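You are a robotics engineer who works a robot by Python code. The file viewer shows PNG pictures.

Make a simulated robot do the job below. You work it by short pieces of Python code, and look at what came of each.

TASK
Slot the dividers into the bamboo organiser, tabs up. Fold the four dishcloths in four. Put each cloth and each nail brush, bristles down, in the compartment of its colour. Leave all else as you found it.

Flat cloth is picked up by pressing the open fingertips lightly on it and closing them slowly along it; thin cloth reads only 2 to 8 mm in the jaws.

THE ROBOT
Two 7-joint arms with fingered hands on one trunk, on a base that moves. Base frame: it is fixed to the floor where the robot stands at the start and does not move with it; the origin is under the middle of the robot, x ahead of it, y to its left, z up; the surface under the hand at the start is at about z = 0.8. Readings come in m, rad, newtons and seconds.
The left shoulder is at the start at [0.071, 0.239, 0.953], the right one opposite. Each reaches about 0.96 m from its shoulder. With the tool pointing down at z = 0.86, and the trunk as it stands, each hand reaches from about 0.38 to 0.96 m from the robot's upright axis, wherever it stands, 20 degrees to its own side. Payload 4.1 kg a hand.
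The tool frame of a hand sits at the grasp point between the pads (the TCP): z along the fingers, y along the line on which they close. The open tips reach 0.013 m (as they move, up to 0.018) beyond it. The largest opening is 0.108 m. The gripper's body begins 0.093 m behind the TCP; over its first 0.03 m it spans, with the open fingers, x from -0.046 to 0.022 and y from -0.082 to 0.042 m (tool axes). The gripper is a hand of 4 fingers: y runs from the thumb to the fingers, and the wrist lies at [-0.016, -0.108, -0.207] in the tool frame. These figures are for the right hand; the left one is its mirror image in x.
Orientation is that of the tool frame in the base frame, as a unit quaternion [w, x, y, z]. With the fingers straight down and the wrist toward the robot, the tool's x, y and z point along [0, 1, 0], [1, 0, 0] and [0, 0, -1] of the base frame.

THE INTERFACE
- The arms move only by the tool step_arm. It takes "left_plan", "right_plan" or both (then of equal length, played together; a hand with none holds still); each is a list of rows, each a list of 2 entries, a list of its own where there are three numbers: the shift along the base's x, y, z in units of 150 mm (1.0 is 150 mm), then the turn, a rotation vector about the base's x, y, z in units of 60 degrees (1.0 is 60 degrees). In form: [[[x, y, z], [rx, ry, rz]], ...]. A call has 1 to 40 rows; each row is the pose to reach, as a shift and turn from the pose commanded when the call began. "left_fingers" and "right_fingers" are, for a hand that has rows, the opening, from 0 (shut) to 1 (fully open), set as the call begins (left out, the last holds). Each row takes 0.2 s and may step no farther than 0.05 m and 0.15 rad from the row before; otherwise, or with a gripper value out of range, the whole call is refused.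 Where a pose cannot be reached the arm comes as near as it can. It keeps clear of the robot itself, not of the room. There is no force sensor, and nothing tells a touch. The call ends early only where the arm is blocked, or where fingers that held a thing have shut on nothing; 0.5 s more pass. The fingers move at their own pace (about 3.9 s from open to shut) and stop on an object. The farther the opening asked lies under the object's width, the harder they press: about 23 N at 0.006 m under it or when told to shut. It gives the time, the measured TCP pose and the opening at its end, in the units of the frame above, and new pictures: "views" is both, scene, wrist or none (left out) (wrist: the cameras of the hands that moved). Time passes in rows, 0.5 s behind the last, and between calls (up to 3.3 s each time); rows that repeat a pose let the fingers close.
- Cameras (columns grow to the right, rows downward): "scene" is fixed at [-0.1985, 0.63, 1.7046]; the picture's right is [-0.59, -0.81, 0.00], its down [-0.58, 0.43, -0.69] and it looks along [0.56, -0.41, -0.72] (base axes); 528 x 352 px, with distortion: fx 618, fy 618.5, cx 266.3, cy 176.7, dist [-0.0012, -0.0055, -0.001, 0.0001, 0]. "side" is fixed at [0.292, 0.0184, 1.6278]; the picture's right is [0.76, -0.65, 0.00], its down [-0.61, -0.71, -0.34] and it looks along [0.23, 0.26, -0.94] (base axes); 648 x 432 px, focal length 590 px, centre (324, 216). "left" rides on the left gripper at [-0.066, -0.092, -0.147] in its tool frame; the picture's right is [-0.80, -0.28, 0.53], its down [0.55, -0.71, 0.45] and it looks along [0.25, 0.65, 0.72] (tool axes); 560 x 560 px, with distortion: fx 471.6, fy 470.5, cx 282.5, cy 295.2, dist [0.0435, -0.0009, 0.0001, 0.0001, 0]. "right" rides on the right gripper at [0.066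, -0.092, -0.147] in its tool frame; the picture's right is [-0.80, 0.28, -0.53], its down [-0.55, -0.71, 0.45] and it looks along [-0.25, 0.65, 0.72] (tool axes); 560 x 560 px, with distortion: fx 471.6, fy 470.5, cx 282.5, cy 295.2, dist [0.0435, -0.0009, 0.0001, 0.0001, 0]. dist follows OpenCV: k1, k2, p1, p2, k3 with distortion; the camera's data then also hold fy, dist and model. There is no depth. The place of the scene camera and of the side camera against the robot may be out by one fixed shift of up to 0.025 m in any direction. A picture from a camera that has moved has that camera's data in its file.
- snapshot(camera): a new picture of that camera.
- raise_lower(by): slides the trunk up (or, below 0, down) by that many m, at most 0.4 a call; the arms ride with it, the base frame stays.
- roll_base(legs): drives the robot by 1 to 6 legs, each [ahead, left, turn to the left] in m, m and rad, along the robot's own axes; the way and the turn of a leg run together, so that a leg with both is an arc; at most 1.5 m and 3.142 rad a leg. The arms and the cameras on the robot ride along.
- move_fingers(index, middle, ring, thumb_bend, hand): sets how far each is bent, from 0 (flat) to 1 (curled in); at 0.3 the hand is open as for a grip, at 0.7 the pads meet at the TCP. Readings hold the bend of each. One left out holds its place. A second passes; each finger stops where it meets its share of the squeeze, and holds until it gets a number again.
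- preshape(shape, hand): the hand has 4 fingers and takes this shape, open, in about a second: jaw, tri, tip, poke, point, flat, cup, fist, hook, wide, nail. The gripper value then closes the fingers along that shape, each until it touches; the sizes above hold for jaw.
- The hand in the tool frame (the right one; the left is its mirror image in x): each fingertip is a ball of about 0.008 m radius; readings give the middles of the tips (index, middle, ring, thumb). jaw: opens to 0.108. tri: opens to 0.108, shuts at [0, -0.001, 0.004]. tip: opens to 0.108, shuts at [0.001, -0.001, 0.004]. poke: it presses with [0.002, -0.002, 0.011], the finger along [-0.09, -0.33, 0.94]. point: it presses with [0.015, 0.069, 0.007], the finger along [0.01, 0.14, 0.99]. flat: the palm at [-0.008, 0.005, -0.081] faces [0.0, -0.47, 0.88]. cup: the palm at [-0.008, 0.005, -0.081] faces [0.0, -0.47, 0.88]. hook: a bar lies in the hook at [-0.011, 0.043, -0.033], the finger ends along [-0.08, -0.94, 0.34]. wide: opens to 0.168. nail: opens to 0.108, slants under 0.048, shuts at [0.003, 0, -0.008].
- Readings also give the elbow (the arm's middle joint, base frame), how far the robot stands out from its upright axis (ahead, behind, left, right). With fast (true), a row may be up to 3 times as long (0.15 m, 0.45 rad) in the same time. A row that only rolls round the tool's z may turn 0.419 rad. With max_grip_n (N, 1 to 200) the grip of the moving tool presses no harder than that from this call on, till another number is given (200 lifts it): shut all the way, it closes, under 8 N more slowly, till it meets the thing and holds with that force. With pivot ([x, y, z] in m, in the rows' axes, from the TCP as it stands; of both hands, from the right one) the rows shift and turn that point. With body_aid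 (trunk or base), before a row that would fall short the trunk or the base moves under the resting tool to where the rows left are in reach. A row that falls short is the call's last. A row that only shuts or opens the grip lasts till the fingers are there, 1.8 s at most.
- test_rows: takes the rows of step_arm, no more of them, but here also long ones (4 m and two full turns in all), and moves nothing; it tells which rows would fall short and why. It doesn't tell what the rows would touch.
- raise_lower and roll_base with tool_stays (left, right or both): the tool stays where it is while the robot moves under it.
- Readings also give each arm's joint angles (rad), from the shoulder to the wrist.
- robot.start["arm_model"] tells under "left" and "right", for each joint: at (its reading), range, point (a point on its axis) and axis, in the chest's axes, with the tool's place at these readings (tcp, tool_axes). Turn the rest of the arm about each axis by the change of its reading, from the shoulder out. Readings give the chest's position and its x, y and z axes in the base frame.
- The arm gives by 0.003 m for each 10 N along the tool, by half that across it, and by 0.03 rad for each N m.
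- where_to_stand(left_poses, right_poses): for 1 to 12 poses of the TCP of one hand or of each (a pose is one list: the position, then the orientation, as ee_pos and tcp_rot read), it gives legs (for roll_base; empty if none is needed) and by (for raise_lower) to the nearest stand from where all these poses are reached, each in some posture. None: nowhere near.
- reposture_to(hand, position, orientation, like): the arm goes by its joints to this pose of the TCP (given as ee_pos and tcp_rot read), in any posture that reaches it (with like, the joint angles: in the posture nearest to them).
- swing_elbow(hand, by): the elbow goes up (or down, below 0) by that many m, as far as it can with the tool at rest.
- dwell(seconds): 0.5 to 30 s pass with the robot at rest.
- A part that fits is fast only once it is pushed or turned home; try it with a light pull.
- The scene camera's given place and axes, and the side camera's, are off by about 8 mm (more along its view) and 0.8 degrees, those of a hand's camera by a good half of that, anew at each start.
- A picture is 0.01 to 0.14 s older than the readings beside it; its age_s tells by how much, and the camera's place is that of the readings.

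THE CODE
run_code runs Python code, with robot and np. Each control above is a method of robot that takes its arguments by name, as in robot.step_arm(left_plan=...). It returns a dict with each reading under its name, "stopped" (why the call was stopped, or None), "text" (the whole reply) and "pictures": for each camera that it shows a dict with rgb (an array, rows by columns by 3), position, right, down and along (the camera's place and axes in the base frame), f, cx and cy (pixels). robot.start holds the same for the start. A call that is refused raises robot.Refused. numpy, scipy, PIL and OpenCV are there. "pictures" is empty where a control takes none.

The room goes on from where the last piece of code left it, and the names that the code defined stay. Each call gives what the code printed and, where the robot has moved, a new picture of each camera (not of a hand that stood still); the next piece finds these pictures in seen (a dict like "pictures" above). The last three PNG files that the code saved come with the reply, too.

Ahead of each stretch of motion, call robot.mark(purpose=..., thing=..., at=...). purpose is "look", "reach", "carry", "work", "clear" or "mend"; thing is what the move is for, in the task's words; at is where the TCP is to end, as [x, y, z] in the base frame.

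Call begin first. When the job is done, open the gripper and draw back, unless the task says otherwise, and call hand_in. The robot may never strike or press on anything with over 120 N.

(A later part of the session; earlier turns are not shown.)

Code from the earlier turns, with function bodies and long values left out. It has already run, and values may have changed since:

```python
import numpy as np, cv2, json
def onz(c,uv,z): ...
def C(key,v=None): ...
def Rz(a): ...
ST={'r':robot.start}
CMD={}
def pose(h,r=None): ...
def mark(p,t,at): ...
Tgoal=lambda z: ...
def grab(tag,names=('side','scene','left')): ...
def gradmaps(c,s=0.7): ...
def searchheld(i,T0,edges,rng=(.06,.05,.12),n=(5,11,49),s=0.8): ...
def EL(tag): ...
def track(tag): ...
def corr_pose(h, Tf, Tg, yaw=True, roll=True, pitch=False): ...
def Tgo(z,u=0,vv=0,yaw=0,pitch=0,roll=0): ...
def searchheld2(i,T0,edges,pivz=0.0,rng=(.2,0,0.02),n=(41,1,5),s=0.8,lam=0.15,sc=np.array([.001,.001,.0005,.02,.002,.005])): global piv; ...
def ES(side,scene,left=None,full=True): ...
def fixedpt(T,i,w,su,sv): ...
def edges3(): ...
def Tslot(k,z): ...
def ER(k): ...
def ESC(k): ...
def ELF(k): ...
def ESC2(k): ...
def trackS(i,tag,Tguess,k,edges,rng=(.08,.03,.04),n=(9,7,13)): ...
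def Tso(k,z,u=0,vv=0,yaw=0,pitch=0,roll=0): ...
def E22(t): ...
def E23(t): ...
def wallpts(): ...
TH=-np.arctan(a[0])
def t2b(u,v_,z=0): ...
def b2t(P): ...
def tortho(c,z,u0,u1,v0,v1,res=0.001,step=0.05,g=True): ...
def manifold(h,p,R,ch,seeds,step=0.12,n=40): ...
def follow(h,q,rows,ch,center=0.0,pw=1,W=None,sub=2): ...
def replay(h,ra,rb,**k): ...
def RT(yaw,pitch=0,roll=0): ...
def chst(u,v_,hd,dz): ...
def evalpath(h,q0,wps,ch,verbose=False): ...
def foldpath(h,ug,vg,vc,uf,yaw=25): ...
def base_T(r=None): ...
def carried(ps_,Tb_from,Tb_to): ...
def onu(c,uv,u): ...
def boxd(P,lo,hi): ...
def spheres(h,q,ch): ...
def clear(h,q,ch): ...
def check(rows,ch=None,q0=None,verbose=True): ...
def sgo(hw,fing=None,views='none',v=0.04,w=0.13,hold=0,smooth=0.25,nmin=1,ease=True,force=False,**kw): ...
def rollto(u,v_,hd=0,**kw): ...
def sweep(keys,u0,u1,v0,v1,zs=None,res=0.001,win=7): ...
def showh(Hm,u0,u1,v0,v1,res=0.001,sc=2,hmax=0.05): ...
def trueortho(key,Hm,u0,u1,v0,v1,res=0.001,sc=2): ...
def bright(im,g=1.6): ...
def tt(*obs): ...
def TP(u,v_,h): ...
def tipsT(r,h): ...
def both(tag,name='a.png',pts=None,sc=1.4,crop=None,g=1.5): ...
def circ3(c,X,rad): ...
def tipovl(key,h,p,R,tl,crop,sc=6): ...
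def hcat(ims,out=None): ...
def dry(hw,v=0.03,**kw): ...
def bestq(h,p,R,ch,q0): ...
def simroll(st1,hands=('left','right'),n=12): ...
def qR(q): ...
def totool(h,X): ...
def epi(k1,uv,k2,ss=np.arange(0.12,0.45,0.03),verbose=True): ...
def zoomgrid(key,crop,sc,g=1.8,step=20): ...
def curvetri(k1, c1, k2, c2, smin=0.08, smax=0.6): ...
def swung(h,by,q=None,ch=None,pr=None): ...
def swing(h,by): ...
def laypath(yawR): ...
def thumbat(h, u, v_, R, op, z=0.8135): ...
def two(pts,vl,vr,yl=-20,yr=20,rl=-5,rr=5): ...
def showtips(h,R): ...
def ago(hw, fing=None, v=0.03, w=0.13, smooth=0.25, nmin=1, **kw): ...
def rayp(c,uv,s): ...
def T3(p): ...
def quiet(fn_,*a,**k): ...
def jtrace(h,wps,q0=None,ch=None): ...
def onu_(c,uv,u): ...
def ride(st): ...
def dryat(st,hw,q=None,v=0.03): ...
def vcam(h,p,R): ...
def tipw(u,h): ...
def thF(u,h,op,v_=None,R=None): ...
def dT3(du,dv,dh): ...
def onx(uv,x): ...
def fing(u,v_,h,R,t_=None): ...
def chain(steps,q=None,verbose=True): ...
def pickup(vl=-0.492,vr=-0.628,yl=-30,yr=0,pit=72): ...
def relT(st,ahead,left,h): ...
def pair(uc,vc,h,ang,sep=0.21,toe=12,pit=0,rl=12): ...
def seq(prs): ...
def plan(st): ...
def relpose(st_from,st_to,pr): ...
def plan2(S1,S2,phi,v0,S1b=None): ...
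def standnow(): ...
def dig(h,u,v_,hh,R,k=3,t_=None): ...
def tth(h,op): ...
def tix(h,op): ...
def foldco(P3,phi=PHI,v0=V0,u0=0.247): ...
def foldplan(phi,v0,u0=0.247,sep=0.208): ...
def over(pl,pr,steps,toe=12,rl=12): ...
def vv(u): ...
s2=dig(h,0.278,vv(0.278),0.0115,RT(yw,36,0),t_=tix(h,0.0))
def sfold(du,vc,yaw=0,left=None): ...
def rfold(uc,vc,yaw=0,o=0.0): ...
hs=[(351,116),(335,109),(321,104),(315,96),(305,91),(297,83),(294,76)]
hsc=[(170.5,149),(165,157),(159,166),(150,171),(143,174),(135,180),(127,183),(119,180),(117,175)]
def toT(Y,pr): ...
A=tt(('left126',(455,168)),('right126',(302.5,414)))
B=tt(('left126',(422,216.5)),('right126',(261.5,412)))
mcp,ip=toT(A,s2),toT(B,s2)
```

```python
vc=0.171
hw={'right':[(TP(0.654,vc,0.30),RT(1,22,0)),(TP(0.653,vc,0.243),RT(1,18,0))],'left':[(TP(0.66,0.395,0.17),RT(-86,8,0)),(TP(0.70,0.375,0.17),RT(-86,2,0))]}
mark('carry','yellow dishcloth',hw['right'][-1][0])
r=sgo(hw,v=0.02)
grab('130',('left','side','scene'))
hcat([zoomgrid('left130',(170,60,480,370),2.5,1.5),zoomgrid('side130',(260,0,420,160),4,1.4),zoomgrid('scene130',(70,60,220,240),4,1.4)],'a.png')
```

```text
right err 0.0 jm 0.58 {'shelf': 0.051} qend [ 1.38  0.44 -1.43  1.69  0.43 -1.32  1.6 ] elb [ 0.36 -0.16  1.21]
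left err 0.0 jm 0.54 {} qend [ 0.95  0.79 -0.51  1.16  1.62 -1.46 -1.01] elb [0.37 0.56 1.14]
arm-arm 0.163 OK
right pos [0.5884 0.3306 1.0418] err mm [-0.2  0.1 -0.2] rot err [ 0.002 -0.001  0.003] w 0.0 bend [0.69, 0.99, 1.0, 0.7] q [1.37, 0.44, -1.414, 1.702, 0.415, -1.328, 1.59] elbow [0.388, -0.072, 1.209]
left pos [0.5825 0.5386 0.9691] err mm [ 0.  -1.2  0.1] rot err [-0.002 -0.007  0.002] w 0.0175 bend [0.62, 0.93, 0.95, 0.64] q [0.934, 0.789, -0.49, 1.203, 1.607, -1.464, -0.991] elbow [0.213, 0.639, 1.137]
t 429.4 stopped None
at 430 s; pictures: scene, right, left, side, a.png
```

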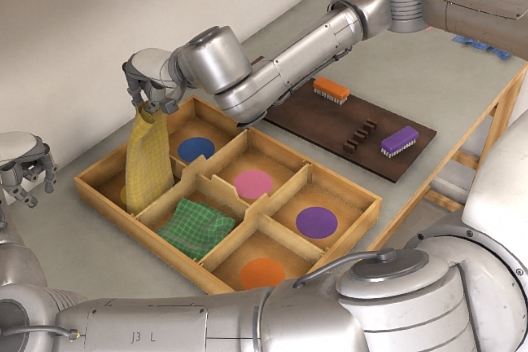

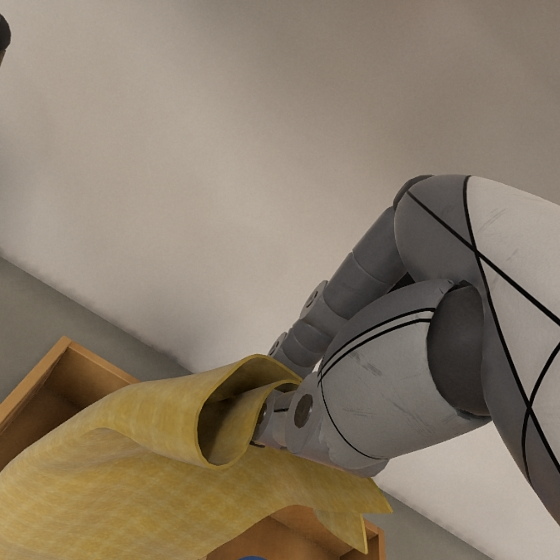

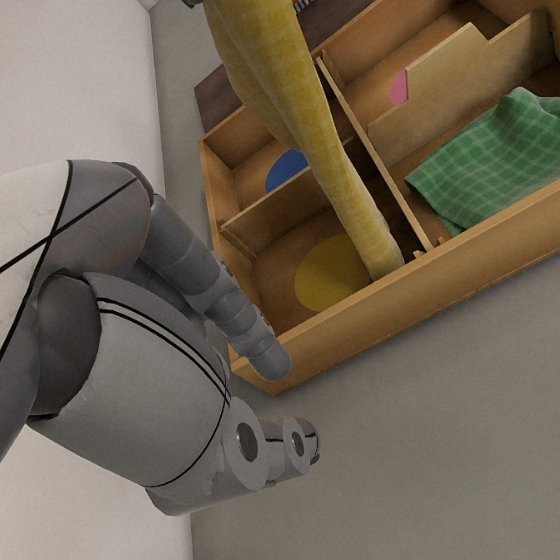

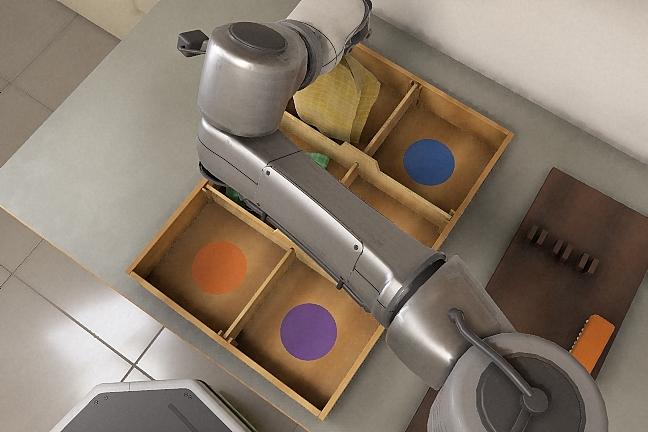

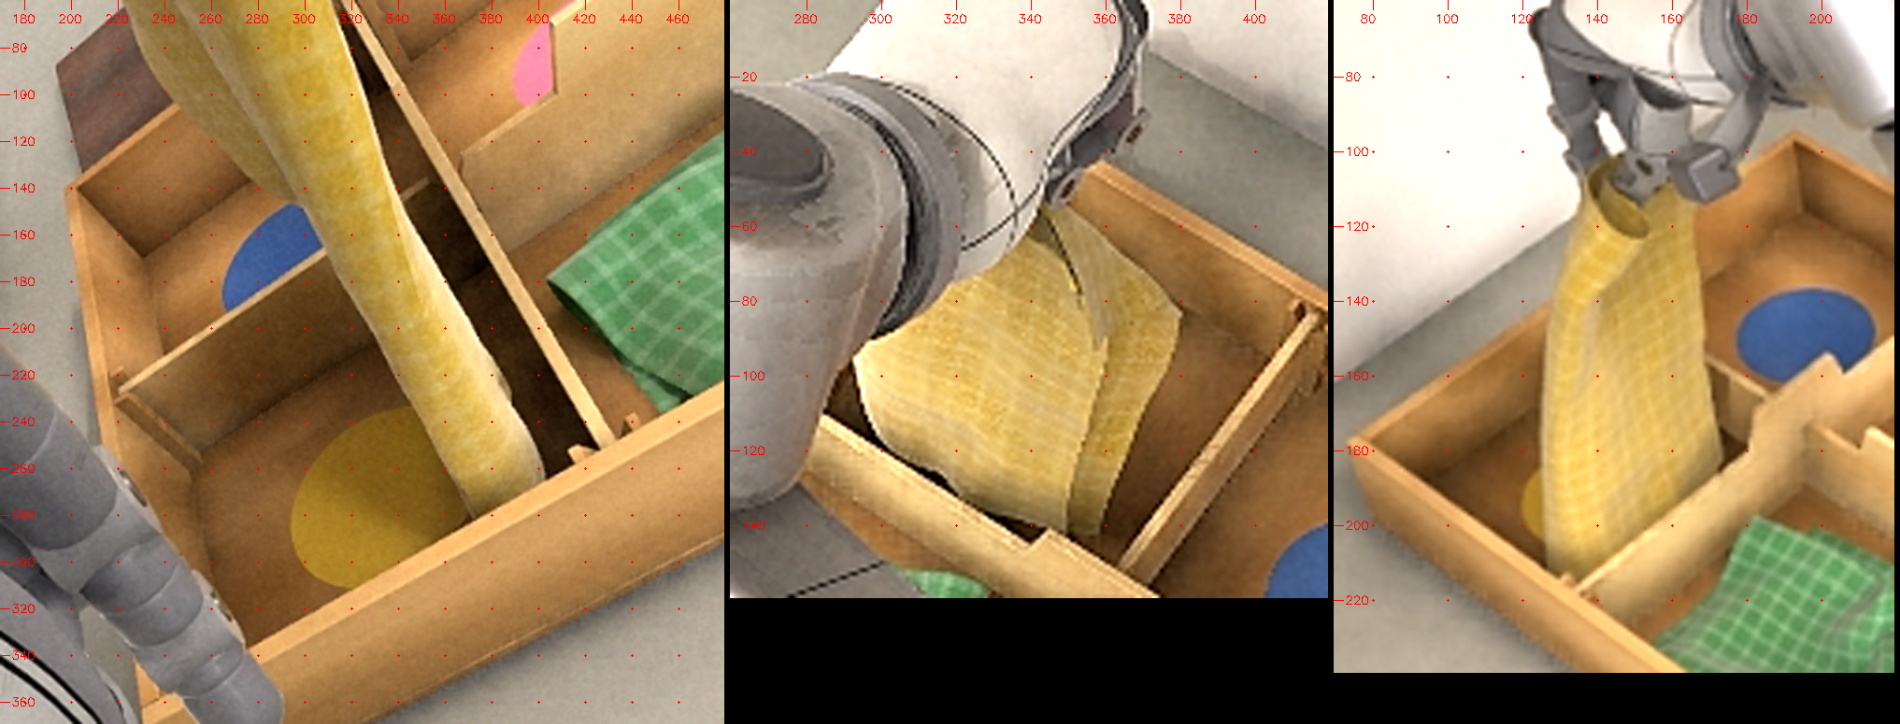

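```python
pts=[(0.658,0.232,16),(0.668,0.220,14),(0.688,0.202,12),(0.708,0.172,10),(0.728,0.134,10)]
hw={'right':[(TP(u,vc+0.001,hh),RT(1,p,0)) for u,hh,p in pts]}
mark('work','yellow dishcloth',hw['right'][-1][0])
r=sgo(hw,v=0.02,smooth=0.15)
grab('131',('left','side','scene'))
hcat([zoomgrid('left131',(120,20,480,380),2.2,1.5),zoomgrid('side131',(260,0,420,160),3,1.4),zoomgrid('scene131',(60,80,210,240),4,1.4)],'a.png')
```

```text
right err 0.0 jm 0.64 {} qend [ 1.32  0.24 -1.47  1.17  0.55 -1.    1.42] elb [ 0.36 -0.1   1.17]
arm-arm 0.101 OK
right pos [0.6606 0.3504 0.9326] err mm [-0.3 -0.  -0.4] rot err [-0.004 -0.     0.002] w 0.0 bend [0.68, 1.0, 1.0, 0.7] q [1.33, 0.253, -1.485, 1.19, 0.555, -1.009, 1.435] elbow [0.373, -0.009, 1.171]
t 432.0 stopped None
at 432 s; pictures: scene, right, side, a.png
```

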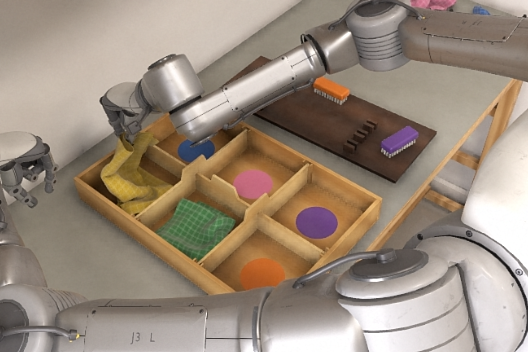

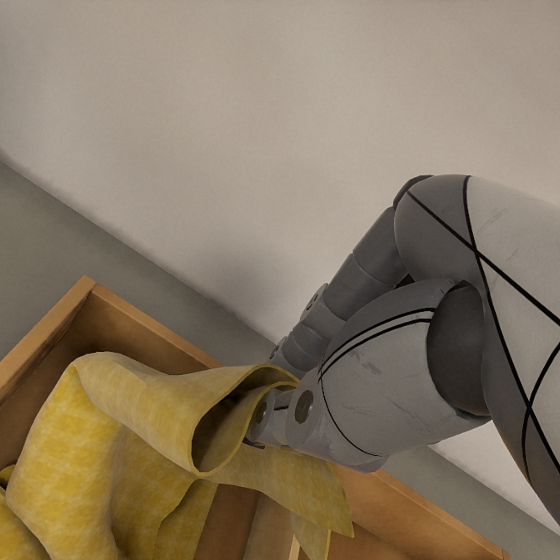

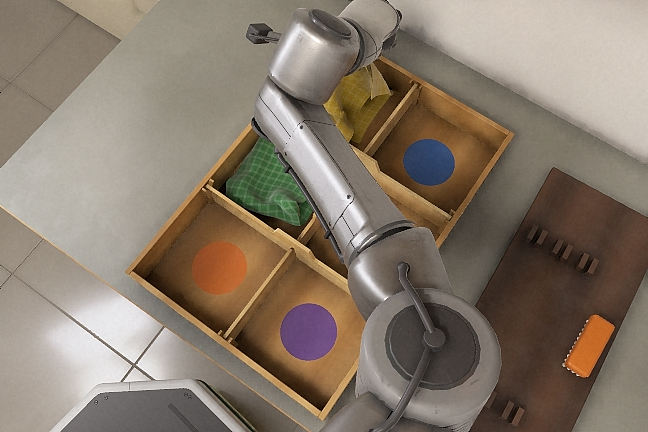

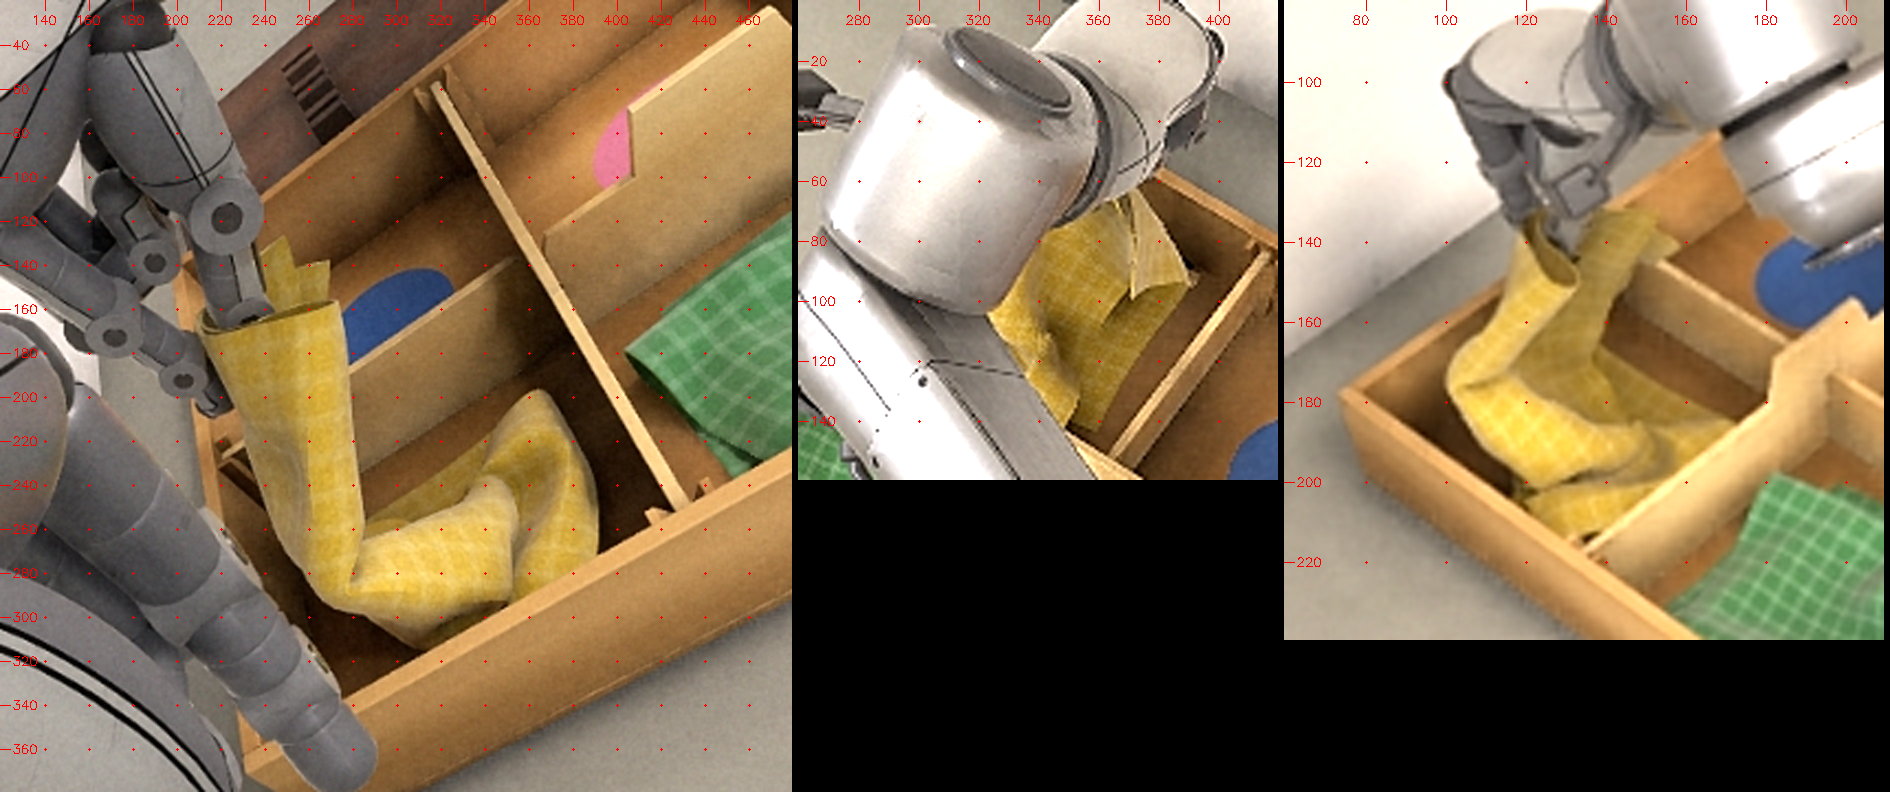

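```python
grab('131',('right',))
hcat([zoomgrid('left131',(180,110,420,330),4,1.7),zoomgrid('scene131',(85,120,185,225),8,1.4,step=10)],'a.png')
hcat([zoomgrid('right131',(0,320,380,560),3,1.7)],'b.png')
```

```text
at 432 s; pictures: a.png, b.png
```

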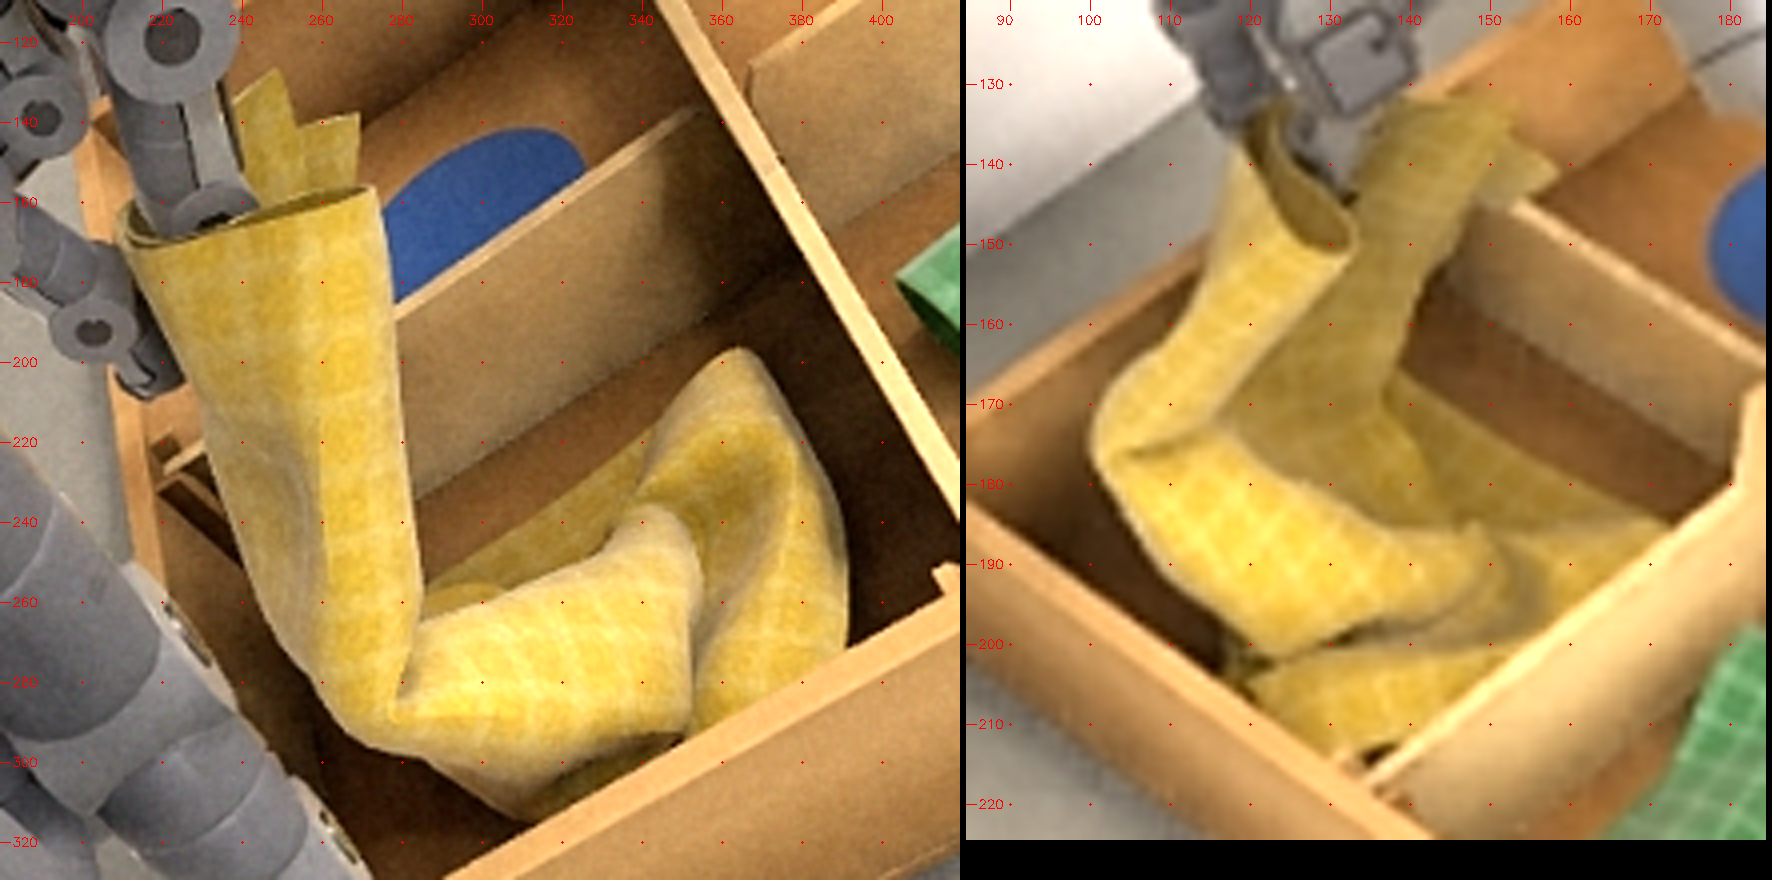

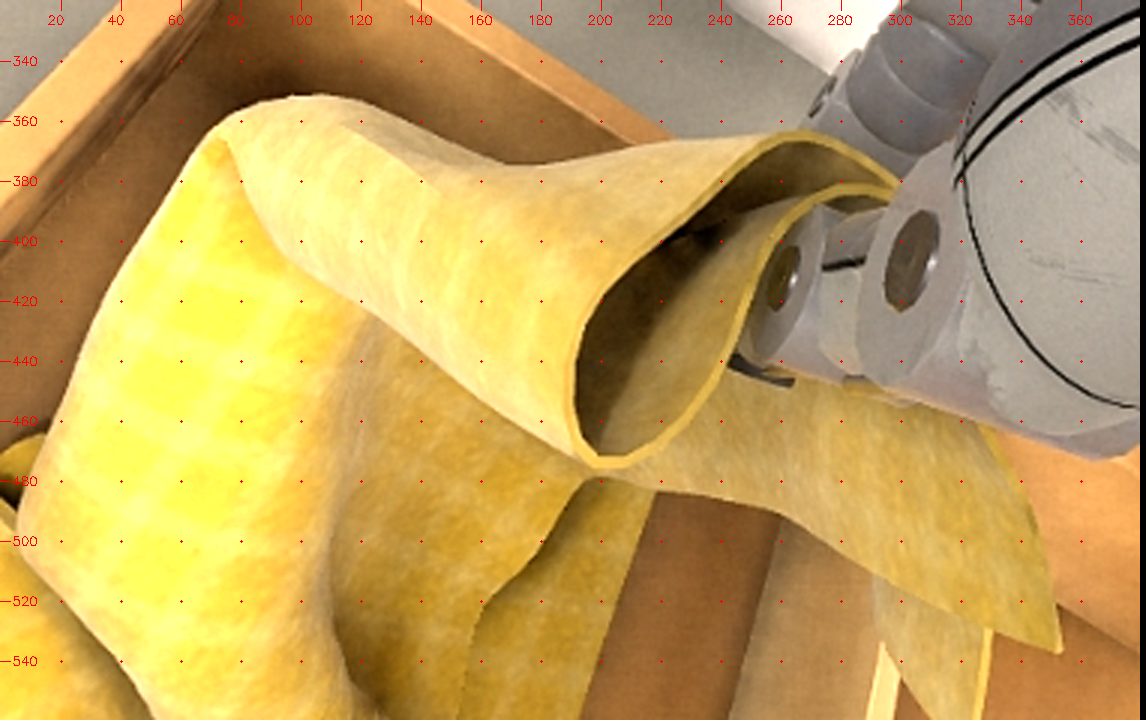

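```python
tt(('left131',(280,285)),('scene131',(102.5,176.5)),('right131',(75,366)))
tt(('left131',(345,236)),('scene131',(148,185)))
tt(('left131',(364,196)),('scene131',(171,184)))
tt(('left131',(272,157)),('scene131',(133,150)),('right131',(198,474)))
tt(('left131',(249,127)),('right131',(353,537)))
tt(('scene131',(122,201)),('right131',(5,497)))
tt(('scene131',(137,170)),('right131',(195,479)))
print(b2t(onz(C('right131'),np.array([[217,485],[195,555]],float),0.799+0.009)))
```

```text
[0.7234 0.2425 0.0867] [array([-1.4,  0. ]), array([0.1, 0.1]), array([-1.6,  1. ])]
[0.678  0.1801 0.0359] [array([-3.7, -2.3]), array([-0.1,  1.9])]
[0.6493 0.1463 0.0305] [array([-2.8, -1.7]), array([-0. ,  1.5])]
[0.6793 0.1938 0.1428] [array([-0.7, -0.8]), array([-0.2,  0.8]), array([3. , 0.1])]
[0.6908 0.1307 0.1353] [array([-0.5, -0. ]), array([-0.6,  0.9])]
[0.6896 0.2352 0.035 ] [array([0.8, 0. ]), array([-0.5, -3.7])]
[0.7402 0.155  0.0236] [array([-0.2,  0. ]), array([0.4, 0.8])]
[[0.7517 0.1361 0.808 ]
 [0.7117 0.1351 0.808 ]]
at 432 s; pictures: none, as the robot has not moved
```

```python
def gfold(uh,vc,yaw=1):
    back=[(-0.004,0.228,16),(-0.025,0.214,10),(-0.05,0.198,4),(-0.075,0.172,-2),(-0.098,0.14,-6),(-0.102,0.12,-8)]
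    fwd=[(-0.072,0.103,-18),(-0.045,0.081,-26),(-0.027,0.053,-28)]
    f=lambda L:[(TP(uh+u,vc,hh),RT(yaw,p,0)) for u,hh,p in L]
    return f(back),f(fwd)
stn=standnow()
up={'right':[(TP(0.755,0.172,0.19),RT(1,18,0)),(TP(0.756,0.172,0.245),RT(1,20,0))]}
ok,q1=dry(up)
bk,fw=gfold(0.755,0.172)
for st in [(-0.03,0.30,-5,0.3),(-0.05,0.30,10,0.3),(-0.05,0.32,15,0.3),(-0.06,0.28,22,0.3)]:
    print('==',st)
    chain([(st,{'right':[up['right'][-1]],'left':[CMD['left']]}),(st,{'right':bk+fw})],q=q1)
```

```text
right err 0.0 jm 0.65 {} qend [ 1.43  0.31 -1.44  1.25  0.48 -1.05  1.47] elb [ 0.37 -0.11  1.22]
arm-arm 0.099 OK
== (-0.03, 0.3, -5, 0.3)
(-0.03, 0.3, -5, 0.3) right err 0.0 jm 0.73 {'back': 0.086} qend [ 1.3   0.71 -1.41  1.64  0.42 -1.06  1.48] elb [ 0.38 -0.12  1.22]
     left err 0.0 jm 0.55 {} qend [ 0.97  0.61 -0.61  1.37  1.49 -1.36 -0.73] elb [0.41 0.65 1.12]
     arm-arm 0.119 OK
(-0.03, 0.3, -5, 0.3) right err 0.0 jm 0.6 {'back': 0.075, 'table': 0.089, 'org': 0.009} qend [ 1.34  0.22 -1.44  0.63  1.46 -1.15  0.59] elb [0.41 0.06 1.17]
     arm-arm 0.071 NOT OK
== (-0.05, 0.3, 10, 0.3)
(-0.05, 0.3, 10, 0.3) right err 0.0 jm 0.7 {'shelf': 0.092} qend [ 1.17  1.07 -1.36  1.81  0.39 -1.08  1.56] elb [ 0.39 -0.13  1.23]
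     left err 0.0 jm 0.55 {} qend [ 1.33  0.15 -0.7   0.66  1.53 -1.36 -1.09] elb [0.37 0.56 1.19]
     arm-arm 0.119 OK
(-0.05, 0.3, 10, 0.3) right err 0.0 jm 0.62 {'back': 0.075, 'table': 0.089, 'org': 0.009} qend [ 1.22  0.7  -1.44  1.09  1.41 -1.13  0.83] elb [ 0.44 -0.    1.19]
     arm-arm 0.071 NOT OK
== (-0.05, 0.32, 15, 0.3)
(-0.05, 0.32, 15, 0.3) right err 0.0 jm 0.62 {'shelf': 0.086} qend [ 1.09  1.24 -1.34  1.89  0.38 -1.05  1.6 ] elb [ 0.39 -0.12  1.25]
     left err 0.0175 jm 0.31 {} qend [ 1.45 -0.02 -0.74  0.43  1.58 -1.33 -1.19] elb [0.35 0.54 1.21]
     arm-arm 0.118 NOT OK
(-0.05, 0.32, 15, 0.3) right err 0.0 jm 0.54 {'back': 0.075, 'shelf': 0.093, 'table': 0.089, 'org': 0.009} qend [ 1.17  0.89 -1.45  1.23  1.42 -1.09  0.88] elb [ 0.45 -0.01  1.2 ]
     arm-arm 0.071 NOT OK
== (-0.06, 0.28, 22, 0.3)
(-0.06, 0.28, 22, 0.3) right err 0.0 jm 0.57 {'shelf': 0.075} qend [ 1.05  1.33 -1.33  1.94  0.37 -1.1   1.67] elb [ 0.41 -0.14  1.26]
     left err 0.0695 jm 0.4 {} qend [ 1.34 -0.   -0.78  0.73  1.54 -1.36 -1.07] elb [0.3  0.56 1.17]
     arm-arm 0.109 NOT OK
(-0.06, 0.28, 22, 0.3) right err 0.0 jm 0.5 {'back': 0.075, 'shelf': 0.074, 'table': 0.089, 'org': 0.009} qend [ 1.12  1.   -1.43  1.3   1.4  -1.08  0.96] elb [ 0.47 -0.03  1.2 ]
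     arm-arm 0.071 NOT OK
at 432 s; pictures: none, as the robot has not moved
```

```python
st=(-0.05,0.31,5,0.3)
mark('mend','yellow dishcloth',up['right'][-1][0])
r=sgo(up,v=0.025)
r=rollto(*st[:3],tool_stays='both')
grab('132',('left','side','scene','right'))
hcat([zoomgrid('left132',(120,20,480,380),2.2,1.5),zoomgrid('side132',(280,0,440,160),3,1.4),zoomgrid('scene132',(50,50,200,230),4,1.4)],'a.png')
```

```text
right err 0.0 jm 0.65 {} qend [ 1.43  0.31 -1.44  1.25  0.48 -1.05  1.47] elb [ 0.37 -0.11  1.22]
arm-arm 0.1 OK
right pos [0.6881 0.3573 1.0444] err mm [ 0.1 -0.2  0.4] rot err [0.001 0.003 0.004] w 0.0 bend [0.69, 0.99, 1.0, 0.7] q [1.424, 0.318, -1.422, 1.274, 0.469, -1.054, 1.464] elbow [0.385, -0.02, 1.216]
t 433.9 stopped None
base [-0.0526  0.312   0.    ] 5.067582426300376 None [0.82, 0.29, 0.34, 0.55] L [0.6999 0.3742 0.9687] R [0.756  0.1719 1.0436]
at 438 s; pictures: scene, right, side, a.png
```

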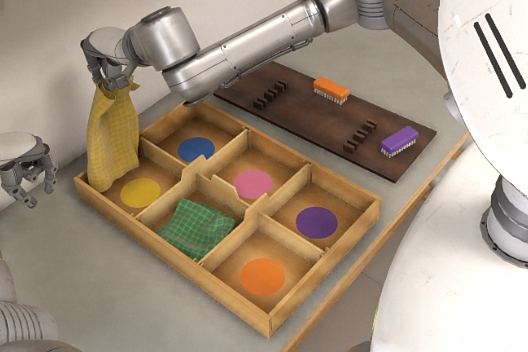

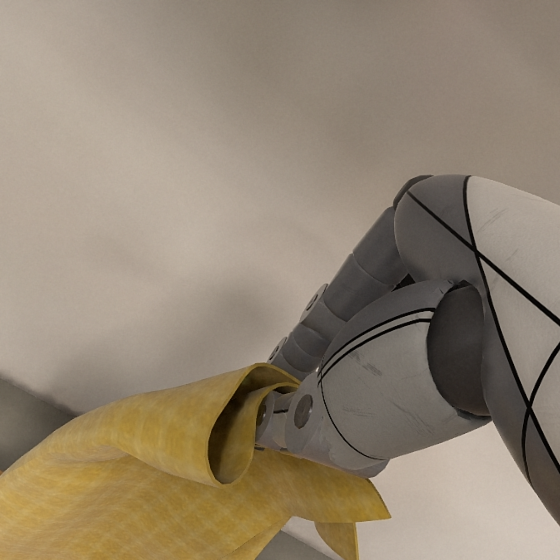

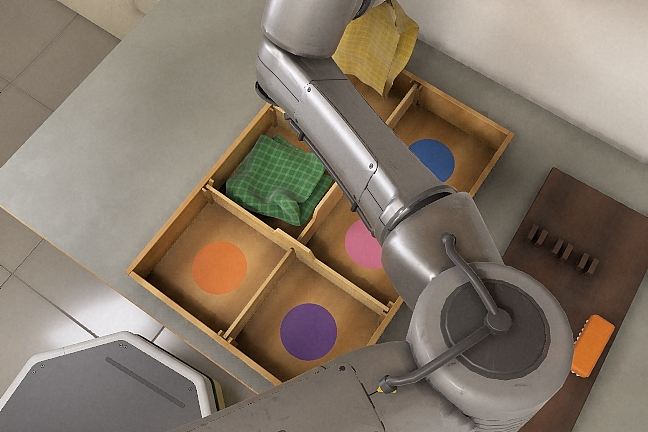

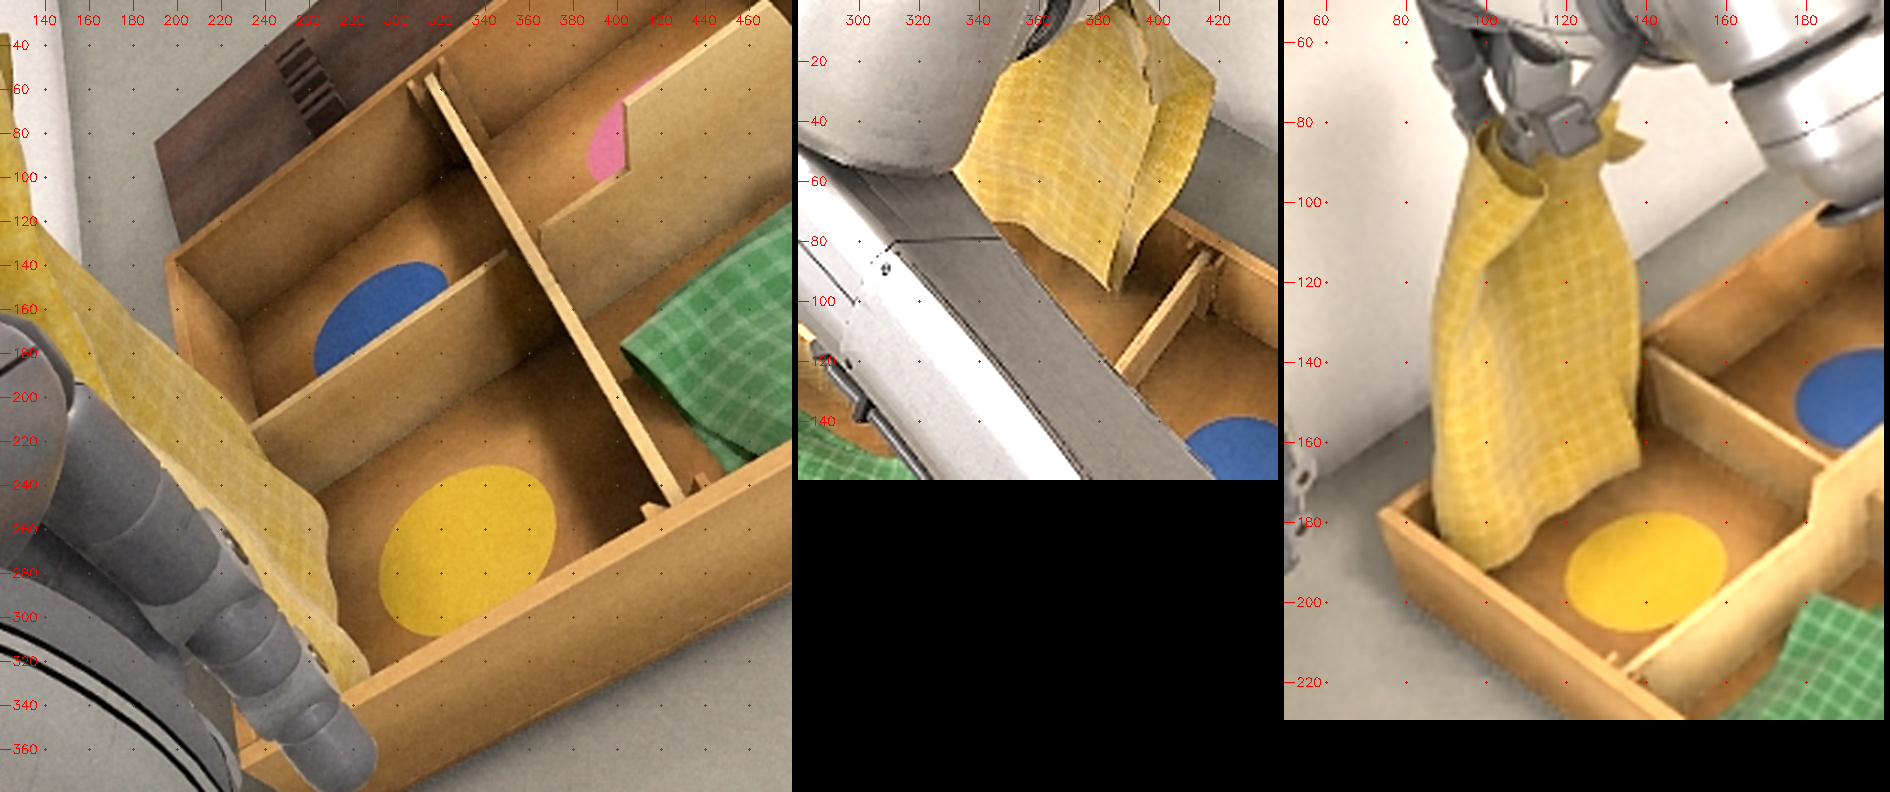

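```python
tt(('side132',(383,96)),('scene132',(138.5,166)),('left132',(268,255)))
tt(('side132',(383,96)),('scene132',(138.5,166)))
hs=[(383,96),(370,85),(358,76),(345,73),(337,63)]
hsc=[(138.5,166),(128,171),(118,177),(112,182),(108,189),(100,192),(92,188),(88,182)]
X=curvetri('side132',hs,'scene132',hsc,0.5,1.1)
print(ST['r']['right_joint angles'])
bk,fw=gfold(0.755,0.171); dry({'right':bk+fw})
```

```text
[0.7517 0.141  0.0196] [array([-0.3,  0.4]), array([-0.2, -0.9]), array([1.1, 0.8])]
[0.7527 0.1412 0.0174] [array([-0.1,  0.6]), array([-0.4, -0.3])]
(383, 96) [0.757 0.143 0.013] res 0.1 toolL [0.04  0.23  0.164]
(370, 85) [0.76  0.17  0.015] res 0.0 toolL [0.046 0.203 0.16 ]
(358, 76) [ 0.781  0.205 -0.014] res 0.0 toolL [0.068 0.169 0.189]
(345, 73) [0.756 0.216 0.015] res 0.0 toolL [0.045 0.157 0.159]
(337, 63) [0.765 0.238 0.014] res 0.0 toolL [0.055 0.136 0.159]
[1.208, 0.965, -1.358, 1.77, 0.4, -1.079, 1.524]
right err 0.0 jm 0.67 {'back': 0.075, 'table': 0.089, 'org': 0.009} qend [ 1.26  0.57 -1.44  0.98  1.42 -1.14  0.77] elb [0.43 0.01 1.18]
arm-arm 0.069 NOT OK
at 438 s; pictures: none, as the robot has not moved
```

```python
bk,fw=gfold(0.756,0.165,yaw=2)
mark('work','yellow dishcloth',bk[-1][0])
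r=sgo({'right':bk},v=0.02,smooth=0.15)
grab('133',('left','side','scene','right'))
hcat([zoomgrid('left133',(170,20,480,380),2.2,1.5),zoomgrid('side133',(280,0,440,160),3,1.4),zoomgrid('scene133',(60,80,210,240),4,1.4)],'a.png')
```

```text
right err 0.0 jm 0.67 {'org': 0.087} qend [ 1.18  0.96 -1.44  1.82  0.85 -1.12  1.38] elb [ 0.38 -0.13  1.21]
arm-arm 0.12 OK
right pos [0.5903 0.3265 0.92  ] err mm [-0.8  1.5  1. ] rot err [-0.003  0.003 -0.   ] w 0.0 bend [0.69, 0.99, 1.0, 0.7] q [1.169, 0.958, -1.421, 1.831, 0.846, -1.134, 1.372] elbow [0.396, -0.026, 1.213]
t 441.1 stopped None
at 441 s; pictures: scene, right, side, a.png
```

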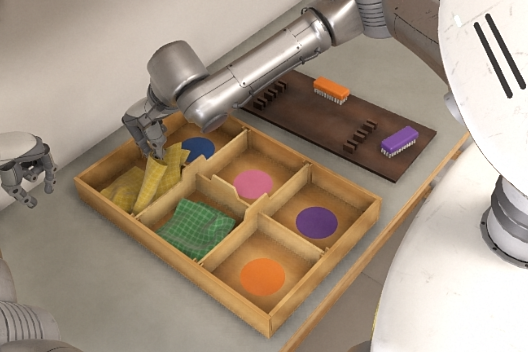

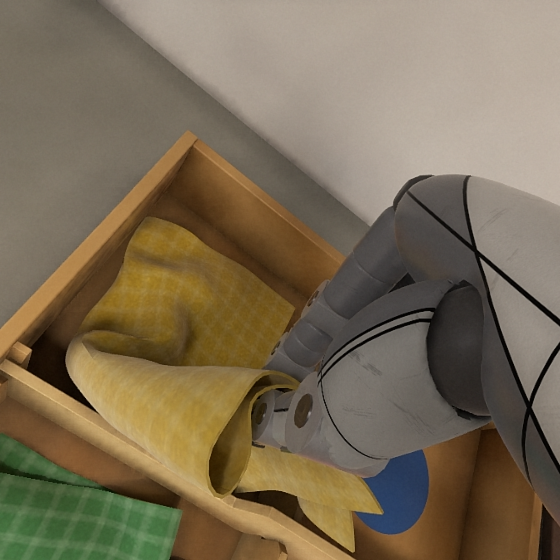

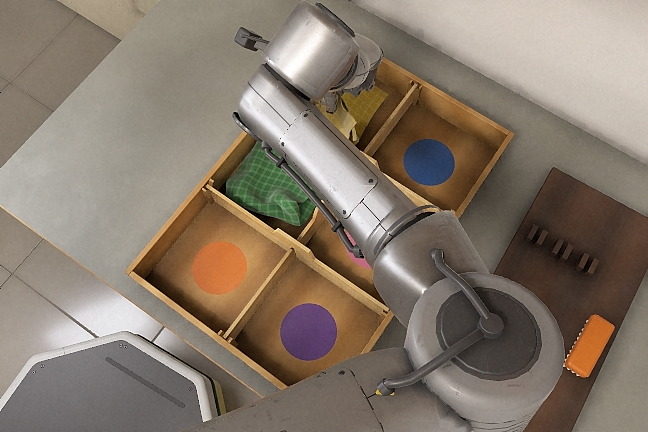

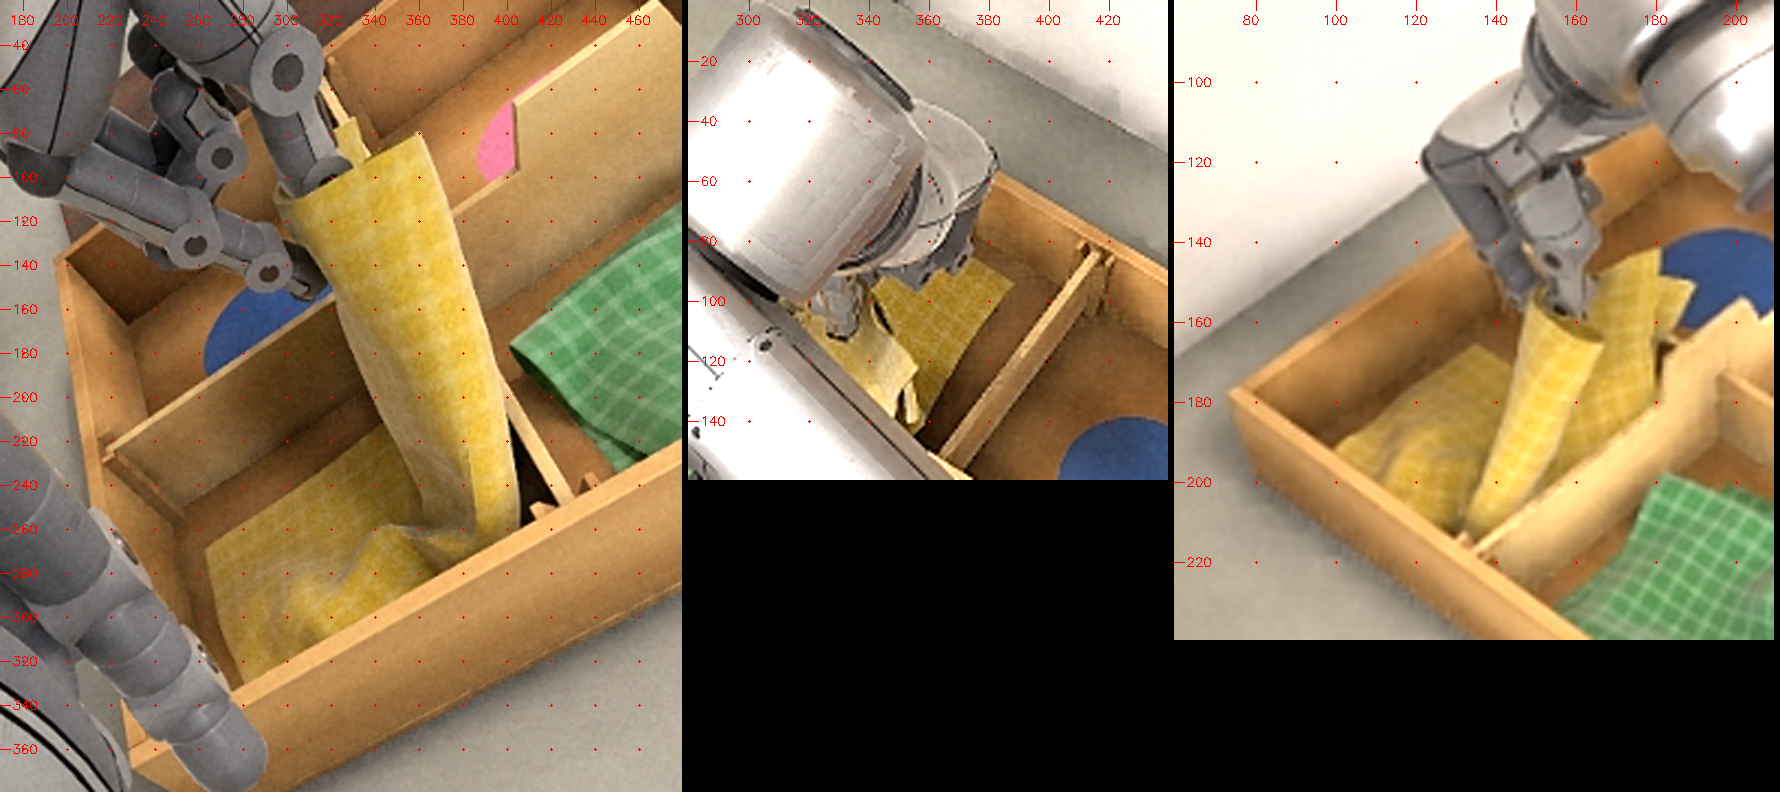

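```python
hcat([bright(tortho(C('right133'),0.799+0.010,0.61,0.80,0.09,0.28,res=0.00025,step=0.02),1.6),bright(tortho(C('left133'),0.799+0.010,0.61,0.80,0.09,0.28,res=0.00025,step=0.02),1.6)],'a.png')
tt(('left133',(263,269)),('side133',(388,94)),('scene133',(135,165.5)))
print(b2t(onz(C('right133'),np.array([[148,216],[185,228],[210,248],[295,308]],float),0.799+0.012)))
```

```text
[0.7668 0.1392 0.0077] [array([-0.1, -0.1]), array([-0. ,  0.1]), array([-0.1,  0. ])]
[[0.755  0.2587 0.811 ]
 [0.7644 0.2356 0.811 ]
 [0.7632 0.2145 0.811 ]
 [0.7645 0.1405 0.811 ]]
at 441 s; pictures: a.png
```

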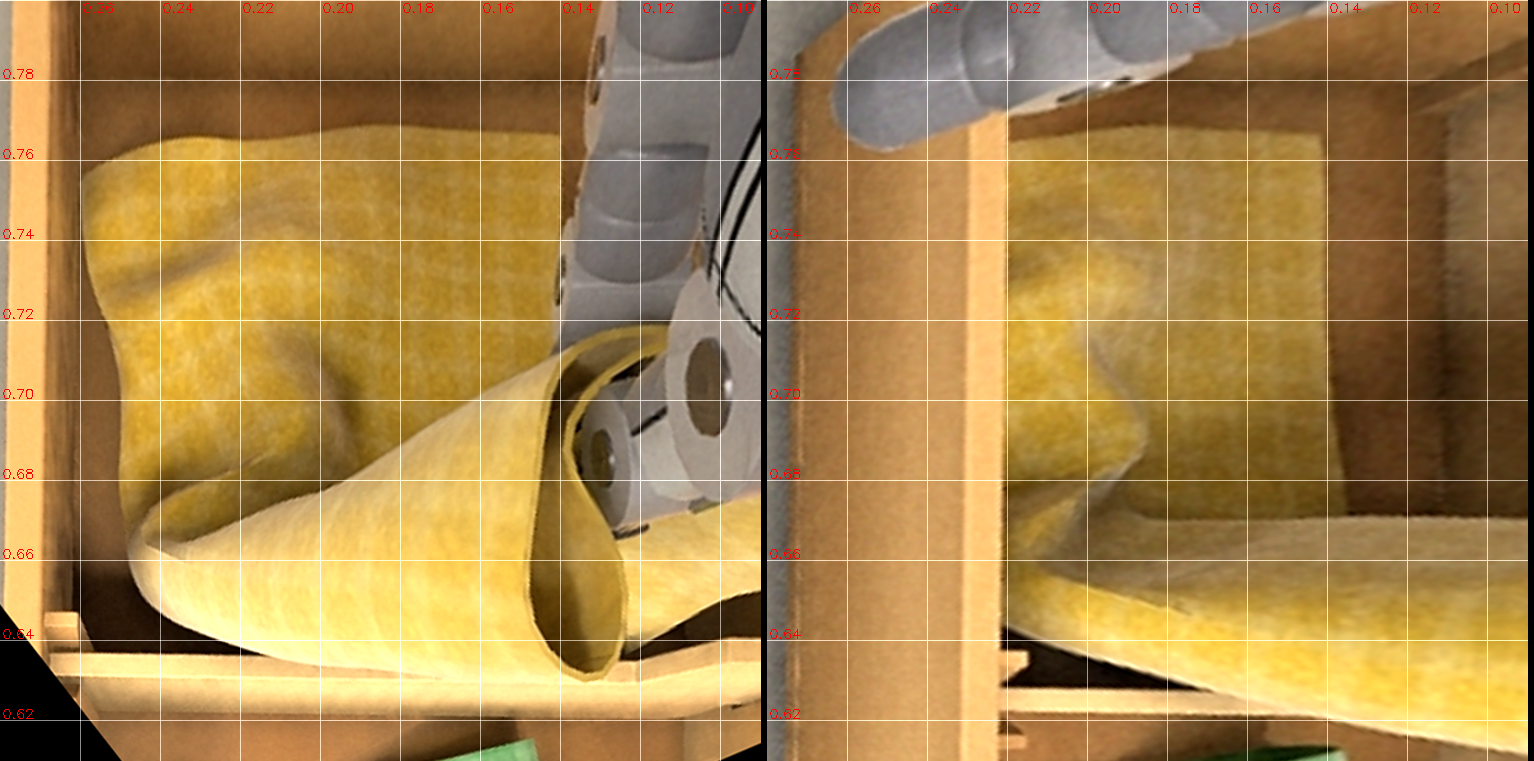

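```python
A=tt(('left126',(372.3,197.3)),('right126',(313,299))); B=tt(('left126',(376,229.5)),('right126',(277.5,346)))
pip,dip=toT(A,s2),toT(B,s2); print(pip,dip)
def d3(x): return np.round(Rz(-TH)@x,3)
for pit in (-15,-22,-28):
    R=RT(0,pit,0); print(pit,[d3(R@x) for x in (dip,pip,np.array([0.009,0.04,-0.08]))])
print(tipsT(ST['r'],'right')-[0,0,.799],T3(pose('right')[0]))
```

```text
[ 0.2608 -0.4606  0.0507] [array([0.3, 0.5]), array([ 0.9, -0.3])]
[ 0.2707 -0.4628  0.0253] [array([0., 0.]), array([ 0.1, -0. ])]
[ 0.0148  0.0186 -0.0365] [ 0.0114  0.0113 -0.0104]
-15 [array([0.014, 0.011, 0.007]), array([0.027, 0.015, 0.03 ]), array([0.059, 0.009, 0.067])]
-22 [array([0.014, 0.011, 0.005]), array([0.031, 0.015, 0.027]), array([0.067, 0.009, 0.059])]
-28 [array([0.015, 0.011, 0.004]), array([0.034, 0.015, 0.024]), array([0.073, 0.009, 0.052])]
[[0.6575 0.1688 0.1147]
 [0.6601 0.1582 0.1819]
 [0.6589 0.1401 0.1902]
 [0.6433 0.1672 0.1177]] [0.654 0.167 0.121]
at 441 s; pictures: none, as the robot has not moved
```

```python
pts=[(0.682,0.178,0.106,-18),(0.712,0.19,0.083,-26),(0.737,0.196,0.054,-28)]
hw={'right':[(TP(u,v_,hh),RT(1,p,0)) for u,v_,hh,p in pts]}
mark('work','yellow dishcloth',hw['right'][-1][0])
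r=sgo(hw,v=0.02,smooth=0.15,force=True)
grab('134',('left','side','scene','right'))
hcat([zoomgrid('left134',(150,80,440,380),2.5,1.5),zoomgrid('right134',(0,240,400,560),2,1.5),zoomgrid('scene134',(60,110,190,230),4,1.4)],'a.png')
```

```text
right err 0.0 jm 0.73 {'back': 0.066, 'table': 0.09, 'org': 0.01} qend [ 1.28  0.48 -1.42  0.86  1.42 -1.16  0.73] elb [0.44 0.05 1.18]
arm-arm 0.047 NOT OK
right pos [0.6636 0.3782 0.8532] err mm [0.1 2.3 0.2] rot err [ 0.001 -0.006  0.002] w 0.0 bend [0.69, 0.99, 1.0, 0.7] q [1.271, 0.499, -1.403, 0.899, 1.395, -1.159, 0.75] elbow [0.406, 0.149, 1.179]
t 443.7 stopped None
at 444 s; pictures: scene, right, side, a.png
```

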